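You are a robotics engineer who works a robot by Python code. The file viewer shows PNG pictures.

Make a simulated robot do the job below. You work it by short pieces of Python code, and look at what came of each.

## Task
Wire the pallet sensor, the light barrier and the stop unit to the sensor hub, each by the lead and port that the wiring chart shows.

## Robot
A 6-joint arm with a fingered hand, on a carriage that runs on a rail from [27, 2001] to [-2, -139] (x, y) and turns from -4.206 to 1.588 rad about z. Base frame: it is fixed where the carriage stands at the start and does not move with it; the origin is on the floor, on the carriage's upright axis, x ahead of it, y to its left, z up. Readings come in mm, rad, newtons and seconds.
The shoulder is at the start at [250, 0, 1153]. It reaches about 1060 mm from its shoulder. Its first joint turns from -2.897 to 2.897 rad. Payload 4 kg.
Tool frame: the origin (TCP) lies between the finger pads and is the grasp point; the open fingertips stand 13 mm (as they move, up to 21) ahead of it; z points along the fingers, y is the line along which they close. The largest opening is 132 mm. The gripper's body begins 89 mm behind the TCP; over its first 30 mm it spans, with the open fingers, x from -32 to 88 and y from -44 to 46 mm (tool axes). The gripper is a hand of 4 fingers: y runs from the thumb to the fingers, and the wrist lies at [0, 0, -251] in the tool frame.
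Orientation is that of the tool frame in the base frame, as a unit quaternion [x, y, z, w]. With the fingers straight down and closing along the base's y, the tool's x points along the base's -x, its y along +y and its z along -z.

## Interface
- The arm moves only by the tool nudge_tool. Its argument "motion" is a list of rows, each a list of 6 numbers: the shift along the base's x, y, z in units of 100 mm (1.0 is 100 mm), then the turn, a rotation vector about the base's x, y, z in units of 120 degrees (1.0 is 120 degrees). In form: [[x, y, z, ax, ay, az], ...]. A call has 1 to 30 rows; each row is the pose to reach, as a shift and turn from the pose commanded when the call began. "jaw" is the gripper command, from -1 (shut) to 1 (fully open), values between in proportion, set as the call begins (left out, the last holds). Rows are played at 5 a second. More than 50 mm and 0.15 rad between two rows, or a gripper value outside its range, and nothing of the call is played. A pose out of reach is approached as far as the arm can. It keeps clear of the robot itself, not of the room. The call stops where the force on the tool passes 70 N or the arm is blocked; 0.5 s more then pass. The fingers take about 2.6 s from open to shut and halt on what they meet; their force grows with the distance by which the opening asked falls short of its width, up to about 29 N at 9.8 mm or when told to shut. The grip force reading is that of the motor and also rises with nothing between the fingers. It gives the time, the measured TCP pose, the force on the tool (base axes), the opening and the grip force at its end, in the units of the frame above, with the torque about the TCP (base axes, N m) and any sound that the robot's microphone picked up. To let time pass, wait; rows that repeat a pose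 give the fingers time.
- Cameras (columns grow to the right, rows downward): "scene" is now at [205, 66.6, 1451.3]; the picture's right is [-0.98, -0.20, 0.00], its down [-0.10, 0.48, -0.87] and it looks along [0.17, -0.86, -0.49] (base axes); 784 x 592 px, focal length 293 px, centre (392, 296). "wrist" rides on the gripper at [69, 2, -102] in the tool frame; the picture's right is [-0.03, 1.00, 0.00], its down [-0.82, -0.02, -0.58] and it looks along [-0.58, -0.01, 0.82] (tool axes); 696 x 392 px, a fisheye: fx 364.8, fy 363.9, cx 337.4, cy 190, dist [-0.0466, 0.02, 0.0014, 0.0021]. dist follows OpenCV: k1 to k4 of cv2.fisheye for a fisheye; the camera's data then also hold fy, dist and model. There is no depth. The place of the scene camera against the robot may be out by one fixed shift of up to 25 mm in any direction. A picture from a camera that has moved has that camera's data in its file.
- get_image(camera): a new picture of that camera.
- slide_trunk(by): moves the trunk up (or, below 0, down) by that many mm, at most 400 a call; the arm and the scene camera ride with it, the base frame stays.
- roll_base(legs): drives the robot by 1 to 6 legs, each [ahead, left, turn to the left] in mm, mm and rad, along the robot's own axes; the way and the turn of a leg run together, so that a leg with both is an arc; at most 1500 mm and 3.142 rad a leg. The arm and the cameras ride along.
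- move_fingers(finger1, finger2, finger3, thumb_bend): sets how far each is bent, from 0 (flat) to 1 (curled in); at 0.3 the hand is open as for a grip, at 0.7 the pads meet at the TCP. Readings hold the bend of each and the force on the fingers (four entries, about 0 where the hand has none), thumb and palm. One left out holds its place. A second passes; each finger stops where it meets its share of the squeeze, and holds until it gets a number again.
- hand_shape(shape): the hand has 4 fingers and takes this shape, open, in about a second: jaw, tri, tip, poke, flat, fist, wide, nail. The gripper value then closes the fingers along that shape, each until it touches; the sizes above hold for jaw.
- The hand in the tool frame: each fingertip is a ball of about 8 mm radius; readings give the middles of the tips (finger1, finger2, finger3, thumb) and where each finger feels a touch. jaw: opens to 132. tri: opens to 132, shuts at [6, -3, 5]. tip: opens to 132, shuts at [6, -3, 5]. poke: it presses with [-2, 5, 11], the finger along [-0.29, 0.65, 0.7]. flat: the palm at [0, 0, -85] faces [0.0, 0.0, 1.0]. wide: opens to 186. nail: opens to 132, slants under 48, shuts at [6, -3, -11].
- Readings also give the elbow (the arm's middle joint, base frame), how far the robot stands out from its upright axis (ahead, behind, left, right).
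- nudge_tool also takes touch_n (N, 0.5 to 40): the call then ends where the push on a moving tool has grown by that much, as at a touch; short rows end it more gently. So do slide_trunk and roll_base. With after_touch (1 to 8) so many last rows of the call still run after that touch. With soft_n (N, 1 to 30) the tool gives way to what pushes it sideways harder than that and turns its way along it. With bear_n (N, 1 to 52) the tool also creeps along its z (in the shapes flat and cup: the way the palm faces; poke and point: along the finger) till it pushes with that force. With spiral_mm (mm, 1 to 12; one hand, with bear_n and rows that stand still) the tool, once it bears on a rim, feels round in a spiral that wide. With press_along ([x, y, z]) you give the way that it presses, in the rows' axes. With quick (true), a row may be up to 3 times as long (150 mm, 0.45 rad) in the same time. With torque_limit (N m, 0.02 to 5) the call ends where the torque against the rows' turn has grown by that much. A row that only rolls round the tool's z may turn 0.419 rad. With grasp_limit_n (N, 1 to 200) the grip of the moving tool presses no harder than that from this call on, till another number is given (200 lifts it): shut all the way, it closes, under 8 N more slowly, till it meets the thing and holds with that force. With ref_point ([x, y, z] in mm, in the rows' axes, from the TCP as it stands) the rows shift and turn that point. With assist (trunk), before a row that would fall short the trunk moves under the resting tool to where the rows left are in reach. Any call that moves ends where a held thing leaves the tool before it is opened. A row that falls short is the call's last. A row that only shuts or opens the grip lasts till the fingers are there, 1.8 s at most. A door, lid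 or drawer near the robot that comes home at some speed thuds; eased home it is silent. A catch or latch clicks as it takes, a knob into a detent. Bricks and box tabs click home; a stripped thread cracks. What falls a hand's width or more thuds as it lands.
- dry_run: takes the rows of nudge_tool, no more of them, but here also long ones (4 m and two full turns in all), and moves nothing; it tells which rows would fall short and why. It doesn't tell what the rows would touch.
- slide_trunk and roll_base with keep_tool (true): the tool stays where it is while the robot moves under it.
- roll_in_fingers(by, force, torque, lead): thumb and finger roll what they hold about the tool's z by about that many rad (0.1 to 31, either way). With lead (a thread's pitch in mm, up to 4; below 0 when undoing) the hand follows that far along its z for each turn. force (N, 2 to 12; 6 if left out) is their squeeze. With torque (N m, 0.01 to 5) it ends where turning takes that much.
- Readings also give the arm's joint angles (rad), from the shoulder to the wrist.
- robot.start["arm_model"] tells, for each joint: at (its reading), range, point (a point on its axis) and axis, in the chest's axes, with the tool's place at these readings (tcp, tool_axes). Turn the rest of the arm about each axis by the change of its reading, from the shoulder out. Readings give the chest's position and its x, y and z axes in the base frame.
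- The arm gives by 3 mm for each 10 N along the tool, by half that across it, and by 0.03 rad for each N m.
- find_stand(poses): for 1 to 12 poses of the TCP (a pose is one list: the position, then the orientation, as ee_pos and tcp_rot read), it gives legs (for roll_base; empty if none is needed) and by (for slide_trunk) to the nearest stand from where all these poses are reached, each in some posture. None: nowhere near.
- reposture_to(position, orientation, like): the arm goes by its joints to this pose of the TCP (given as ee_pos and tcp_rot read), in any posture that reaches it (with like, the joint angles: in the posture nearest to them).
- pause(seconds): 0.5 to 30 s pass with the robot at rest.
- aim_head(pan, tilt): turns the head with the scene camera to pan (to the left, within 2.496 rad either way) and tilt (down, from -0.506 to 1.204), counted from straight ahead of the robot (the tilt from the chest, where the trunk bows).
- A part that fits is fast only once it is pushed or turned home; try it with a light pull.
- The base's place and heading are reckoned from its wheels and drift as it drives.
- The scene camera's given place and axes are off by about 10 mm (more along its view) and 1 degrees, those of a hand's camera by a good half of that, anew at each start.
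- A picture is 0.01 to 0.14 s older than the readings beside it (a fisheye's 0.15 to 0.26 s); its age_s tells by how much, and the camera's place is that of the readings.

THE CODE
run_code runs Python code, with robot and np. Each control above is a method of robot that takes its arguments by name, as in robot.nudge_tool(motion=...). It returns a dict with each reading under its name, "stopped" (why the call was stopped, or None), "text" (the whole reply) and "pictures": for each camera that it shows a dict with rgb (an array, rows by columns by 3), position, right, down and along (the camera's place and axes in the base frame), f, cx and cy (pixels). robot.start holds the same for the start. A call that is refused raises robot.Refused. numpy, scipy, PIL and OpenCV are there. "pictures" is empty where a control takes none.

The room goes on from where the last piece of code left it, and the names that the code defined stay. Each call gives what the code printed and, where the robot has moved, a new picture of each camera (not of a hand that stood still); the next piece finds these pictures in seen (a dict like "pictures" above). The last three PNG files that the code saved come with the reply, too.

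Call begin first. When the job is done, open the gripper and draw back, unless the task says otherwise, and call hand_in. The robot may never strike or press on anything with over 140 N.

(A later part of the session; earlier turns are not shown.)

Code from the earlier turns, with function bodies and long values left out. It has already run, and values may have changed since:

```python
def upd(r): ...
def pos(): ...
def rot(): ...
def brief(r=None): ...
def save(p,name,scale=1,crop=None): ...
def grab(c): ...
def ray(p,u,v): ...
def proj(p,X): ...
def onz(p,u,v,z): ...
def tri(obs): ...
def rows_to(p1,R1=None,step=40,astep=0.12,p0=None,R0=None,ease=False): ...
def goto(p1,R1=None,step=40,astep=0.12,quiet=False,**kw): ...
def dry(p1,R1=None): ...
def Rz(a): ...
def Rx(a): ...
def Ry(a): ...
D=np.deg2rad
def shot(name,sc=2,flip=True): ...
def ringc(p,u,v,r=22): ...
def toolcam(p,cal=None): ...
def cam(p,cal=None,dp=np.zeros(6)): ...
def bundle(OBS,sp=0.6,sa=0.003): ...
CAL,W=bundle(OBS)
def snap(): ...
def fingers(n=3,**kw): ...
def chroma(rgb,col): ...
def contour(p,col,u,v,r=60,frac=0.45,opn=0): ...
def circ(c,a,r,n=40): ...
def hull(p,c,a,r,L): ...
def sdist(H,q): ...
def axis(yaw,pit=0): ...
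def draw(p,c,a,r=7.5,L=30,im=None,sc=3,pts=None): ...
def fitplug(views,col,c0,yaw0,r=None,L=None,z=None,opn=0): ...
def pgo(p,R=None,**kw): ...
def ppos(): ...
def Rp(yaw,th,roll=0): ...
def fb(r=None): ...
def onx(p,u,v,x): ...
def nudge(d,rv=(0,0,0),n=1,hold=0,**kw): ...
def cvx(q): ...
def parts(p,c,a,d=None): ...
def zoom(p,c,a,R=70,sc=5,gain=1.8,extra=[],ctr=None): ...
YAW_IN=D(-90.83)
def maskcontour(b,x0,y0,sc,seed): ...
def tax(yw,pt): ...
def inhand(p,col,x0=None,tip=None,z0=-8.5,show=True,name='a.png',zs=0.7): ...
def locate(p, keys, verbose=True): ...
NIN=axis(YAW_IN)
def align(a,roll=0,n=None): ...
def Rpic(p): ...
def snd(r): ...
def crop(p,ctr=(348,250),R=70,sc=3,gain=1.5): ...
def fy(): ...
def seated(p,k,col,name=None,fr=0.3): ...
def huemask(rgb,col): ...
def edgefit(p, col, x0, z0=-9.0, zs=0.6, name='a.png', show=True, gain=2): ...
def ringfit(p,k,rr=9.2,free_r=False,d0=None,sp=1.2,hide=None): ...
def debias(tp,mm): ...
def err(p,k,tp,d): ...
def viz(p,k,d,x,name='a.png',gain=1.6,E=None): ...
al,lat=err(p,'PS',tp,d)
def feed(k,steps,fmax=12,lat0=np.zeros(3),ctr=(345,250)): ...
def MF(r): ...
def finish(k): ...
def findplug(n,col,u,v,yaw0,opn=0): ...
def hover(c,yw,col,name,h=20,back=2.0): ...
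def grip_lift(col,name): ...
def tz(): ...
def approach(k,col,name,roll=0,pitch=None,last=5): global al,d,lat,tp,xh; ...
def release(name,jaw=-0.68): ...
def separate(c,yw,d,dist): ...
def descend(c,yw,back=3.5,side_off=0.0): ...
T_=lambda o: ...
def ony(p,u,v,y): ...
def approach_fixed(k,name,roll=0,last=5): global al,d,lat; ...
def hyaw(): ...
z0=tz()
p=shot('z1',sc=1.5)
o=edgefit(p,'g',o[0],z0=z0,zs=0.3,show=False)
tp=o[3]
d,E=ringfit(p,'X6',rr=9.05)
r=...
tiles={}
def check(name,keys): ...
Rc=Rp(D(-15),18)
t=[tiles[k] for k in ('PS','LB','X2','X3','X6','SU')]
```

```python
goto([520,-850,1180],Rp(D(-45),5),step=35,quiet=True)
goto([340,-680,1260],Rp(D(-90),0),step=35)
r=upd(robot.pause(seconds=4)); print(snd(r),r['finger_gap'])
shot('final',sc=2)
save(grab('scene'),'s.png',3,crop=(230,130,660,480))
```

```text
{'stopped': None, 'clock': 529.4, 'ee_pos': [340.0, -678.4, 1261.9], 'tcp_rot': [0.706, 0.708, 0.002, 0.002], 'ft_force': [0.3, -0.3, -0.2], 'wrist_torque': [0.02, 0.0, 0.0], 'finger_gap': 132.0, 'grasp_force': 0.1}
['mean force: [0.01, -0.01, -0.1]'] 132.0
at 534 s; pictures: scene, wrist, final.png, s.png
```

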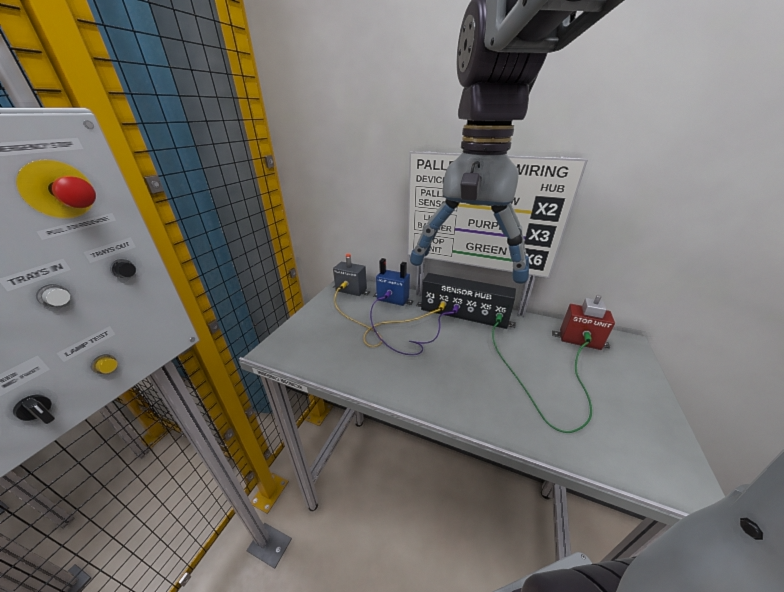

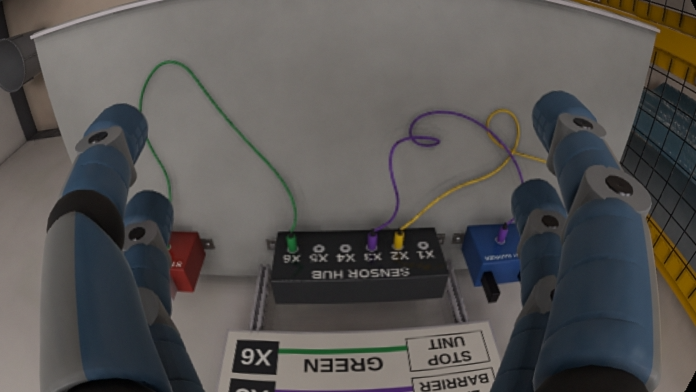

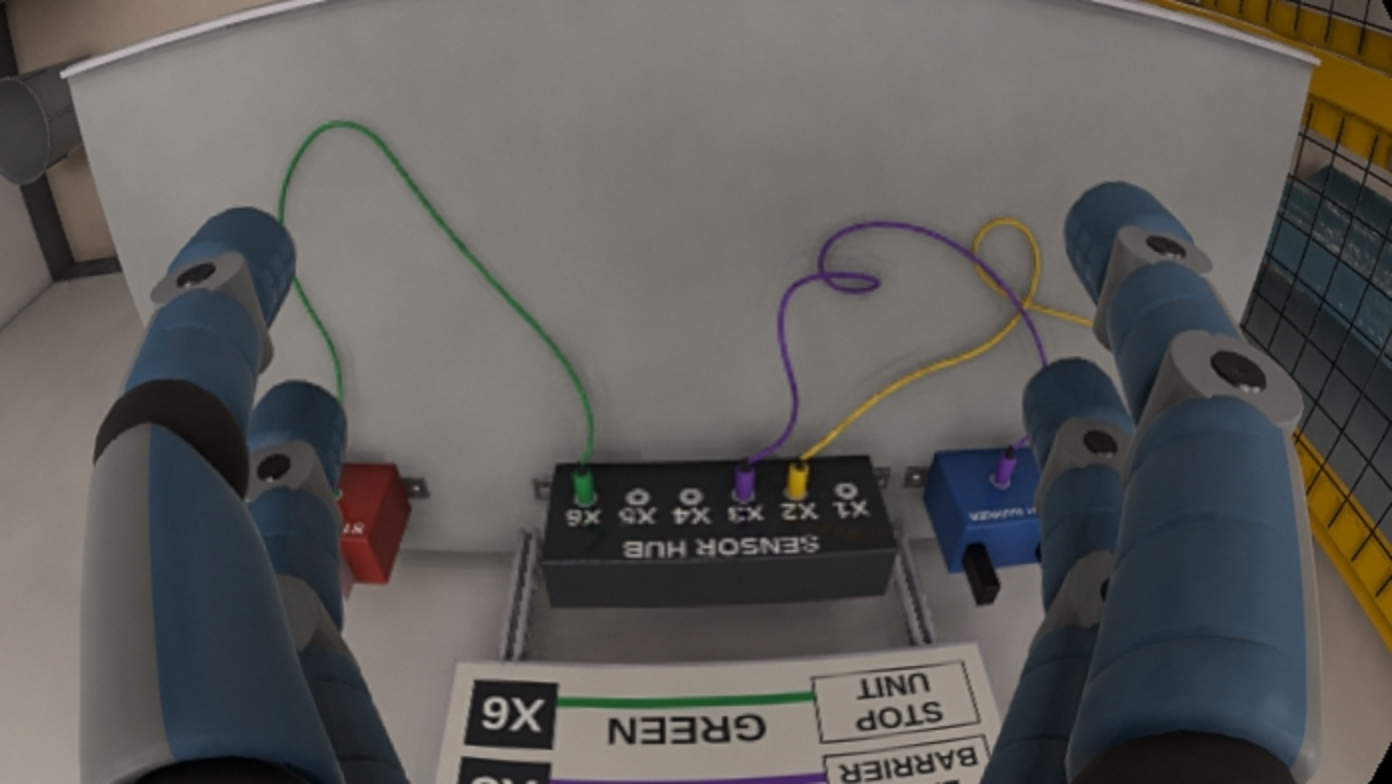

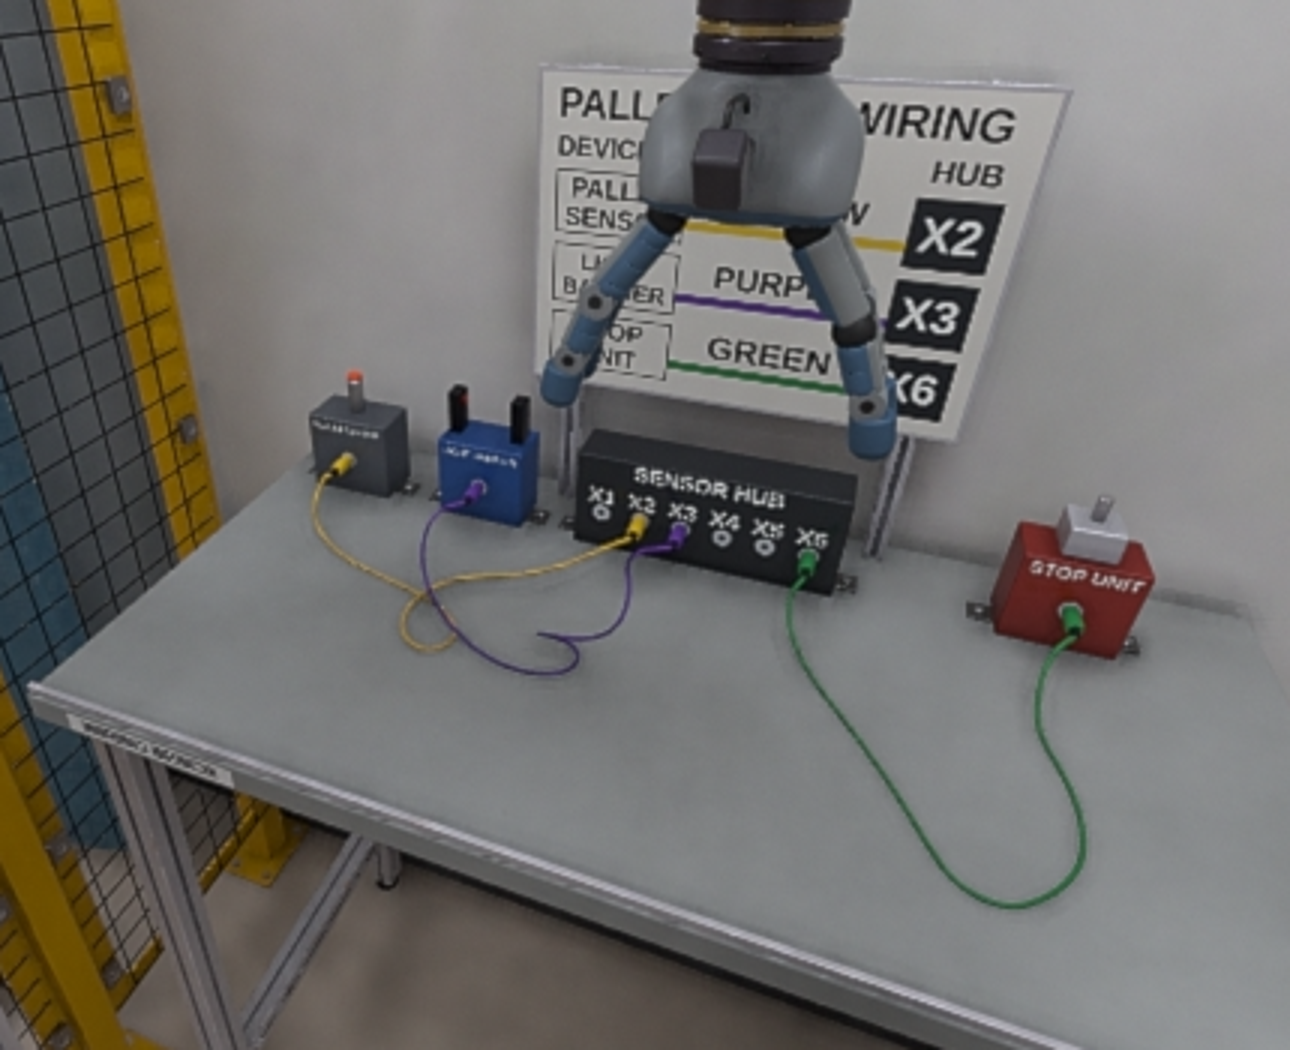

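Request:
hand_in()

```text
Handed in.
```

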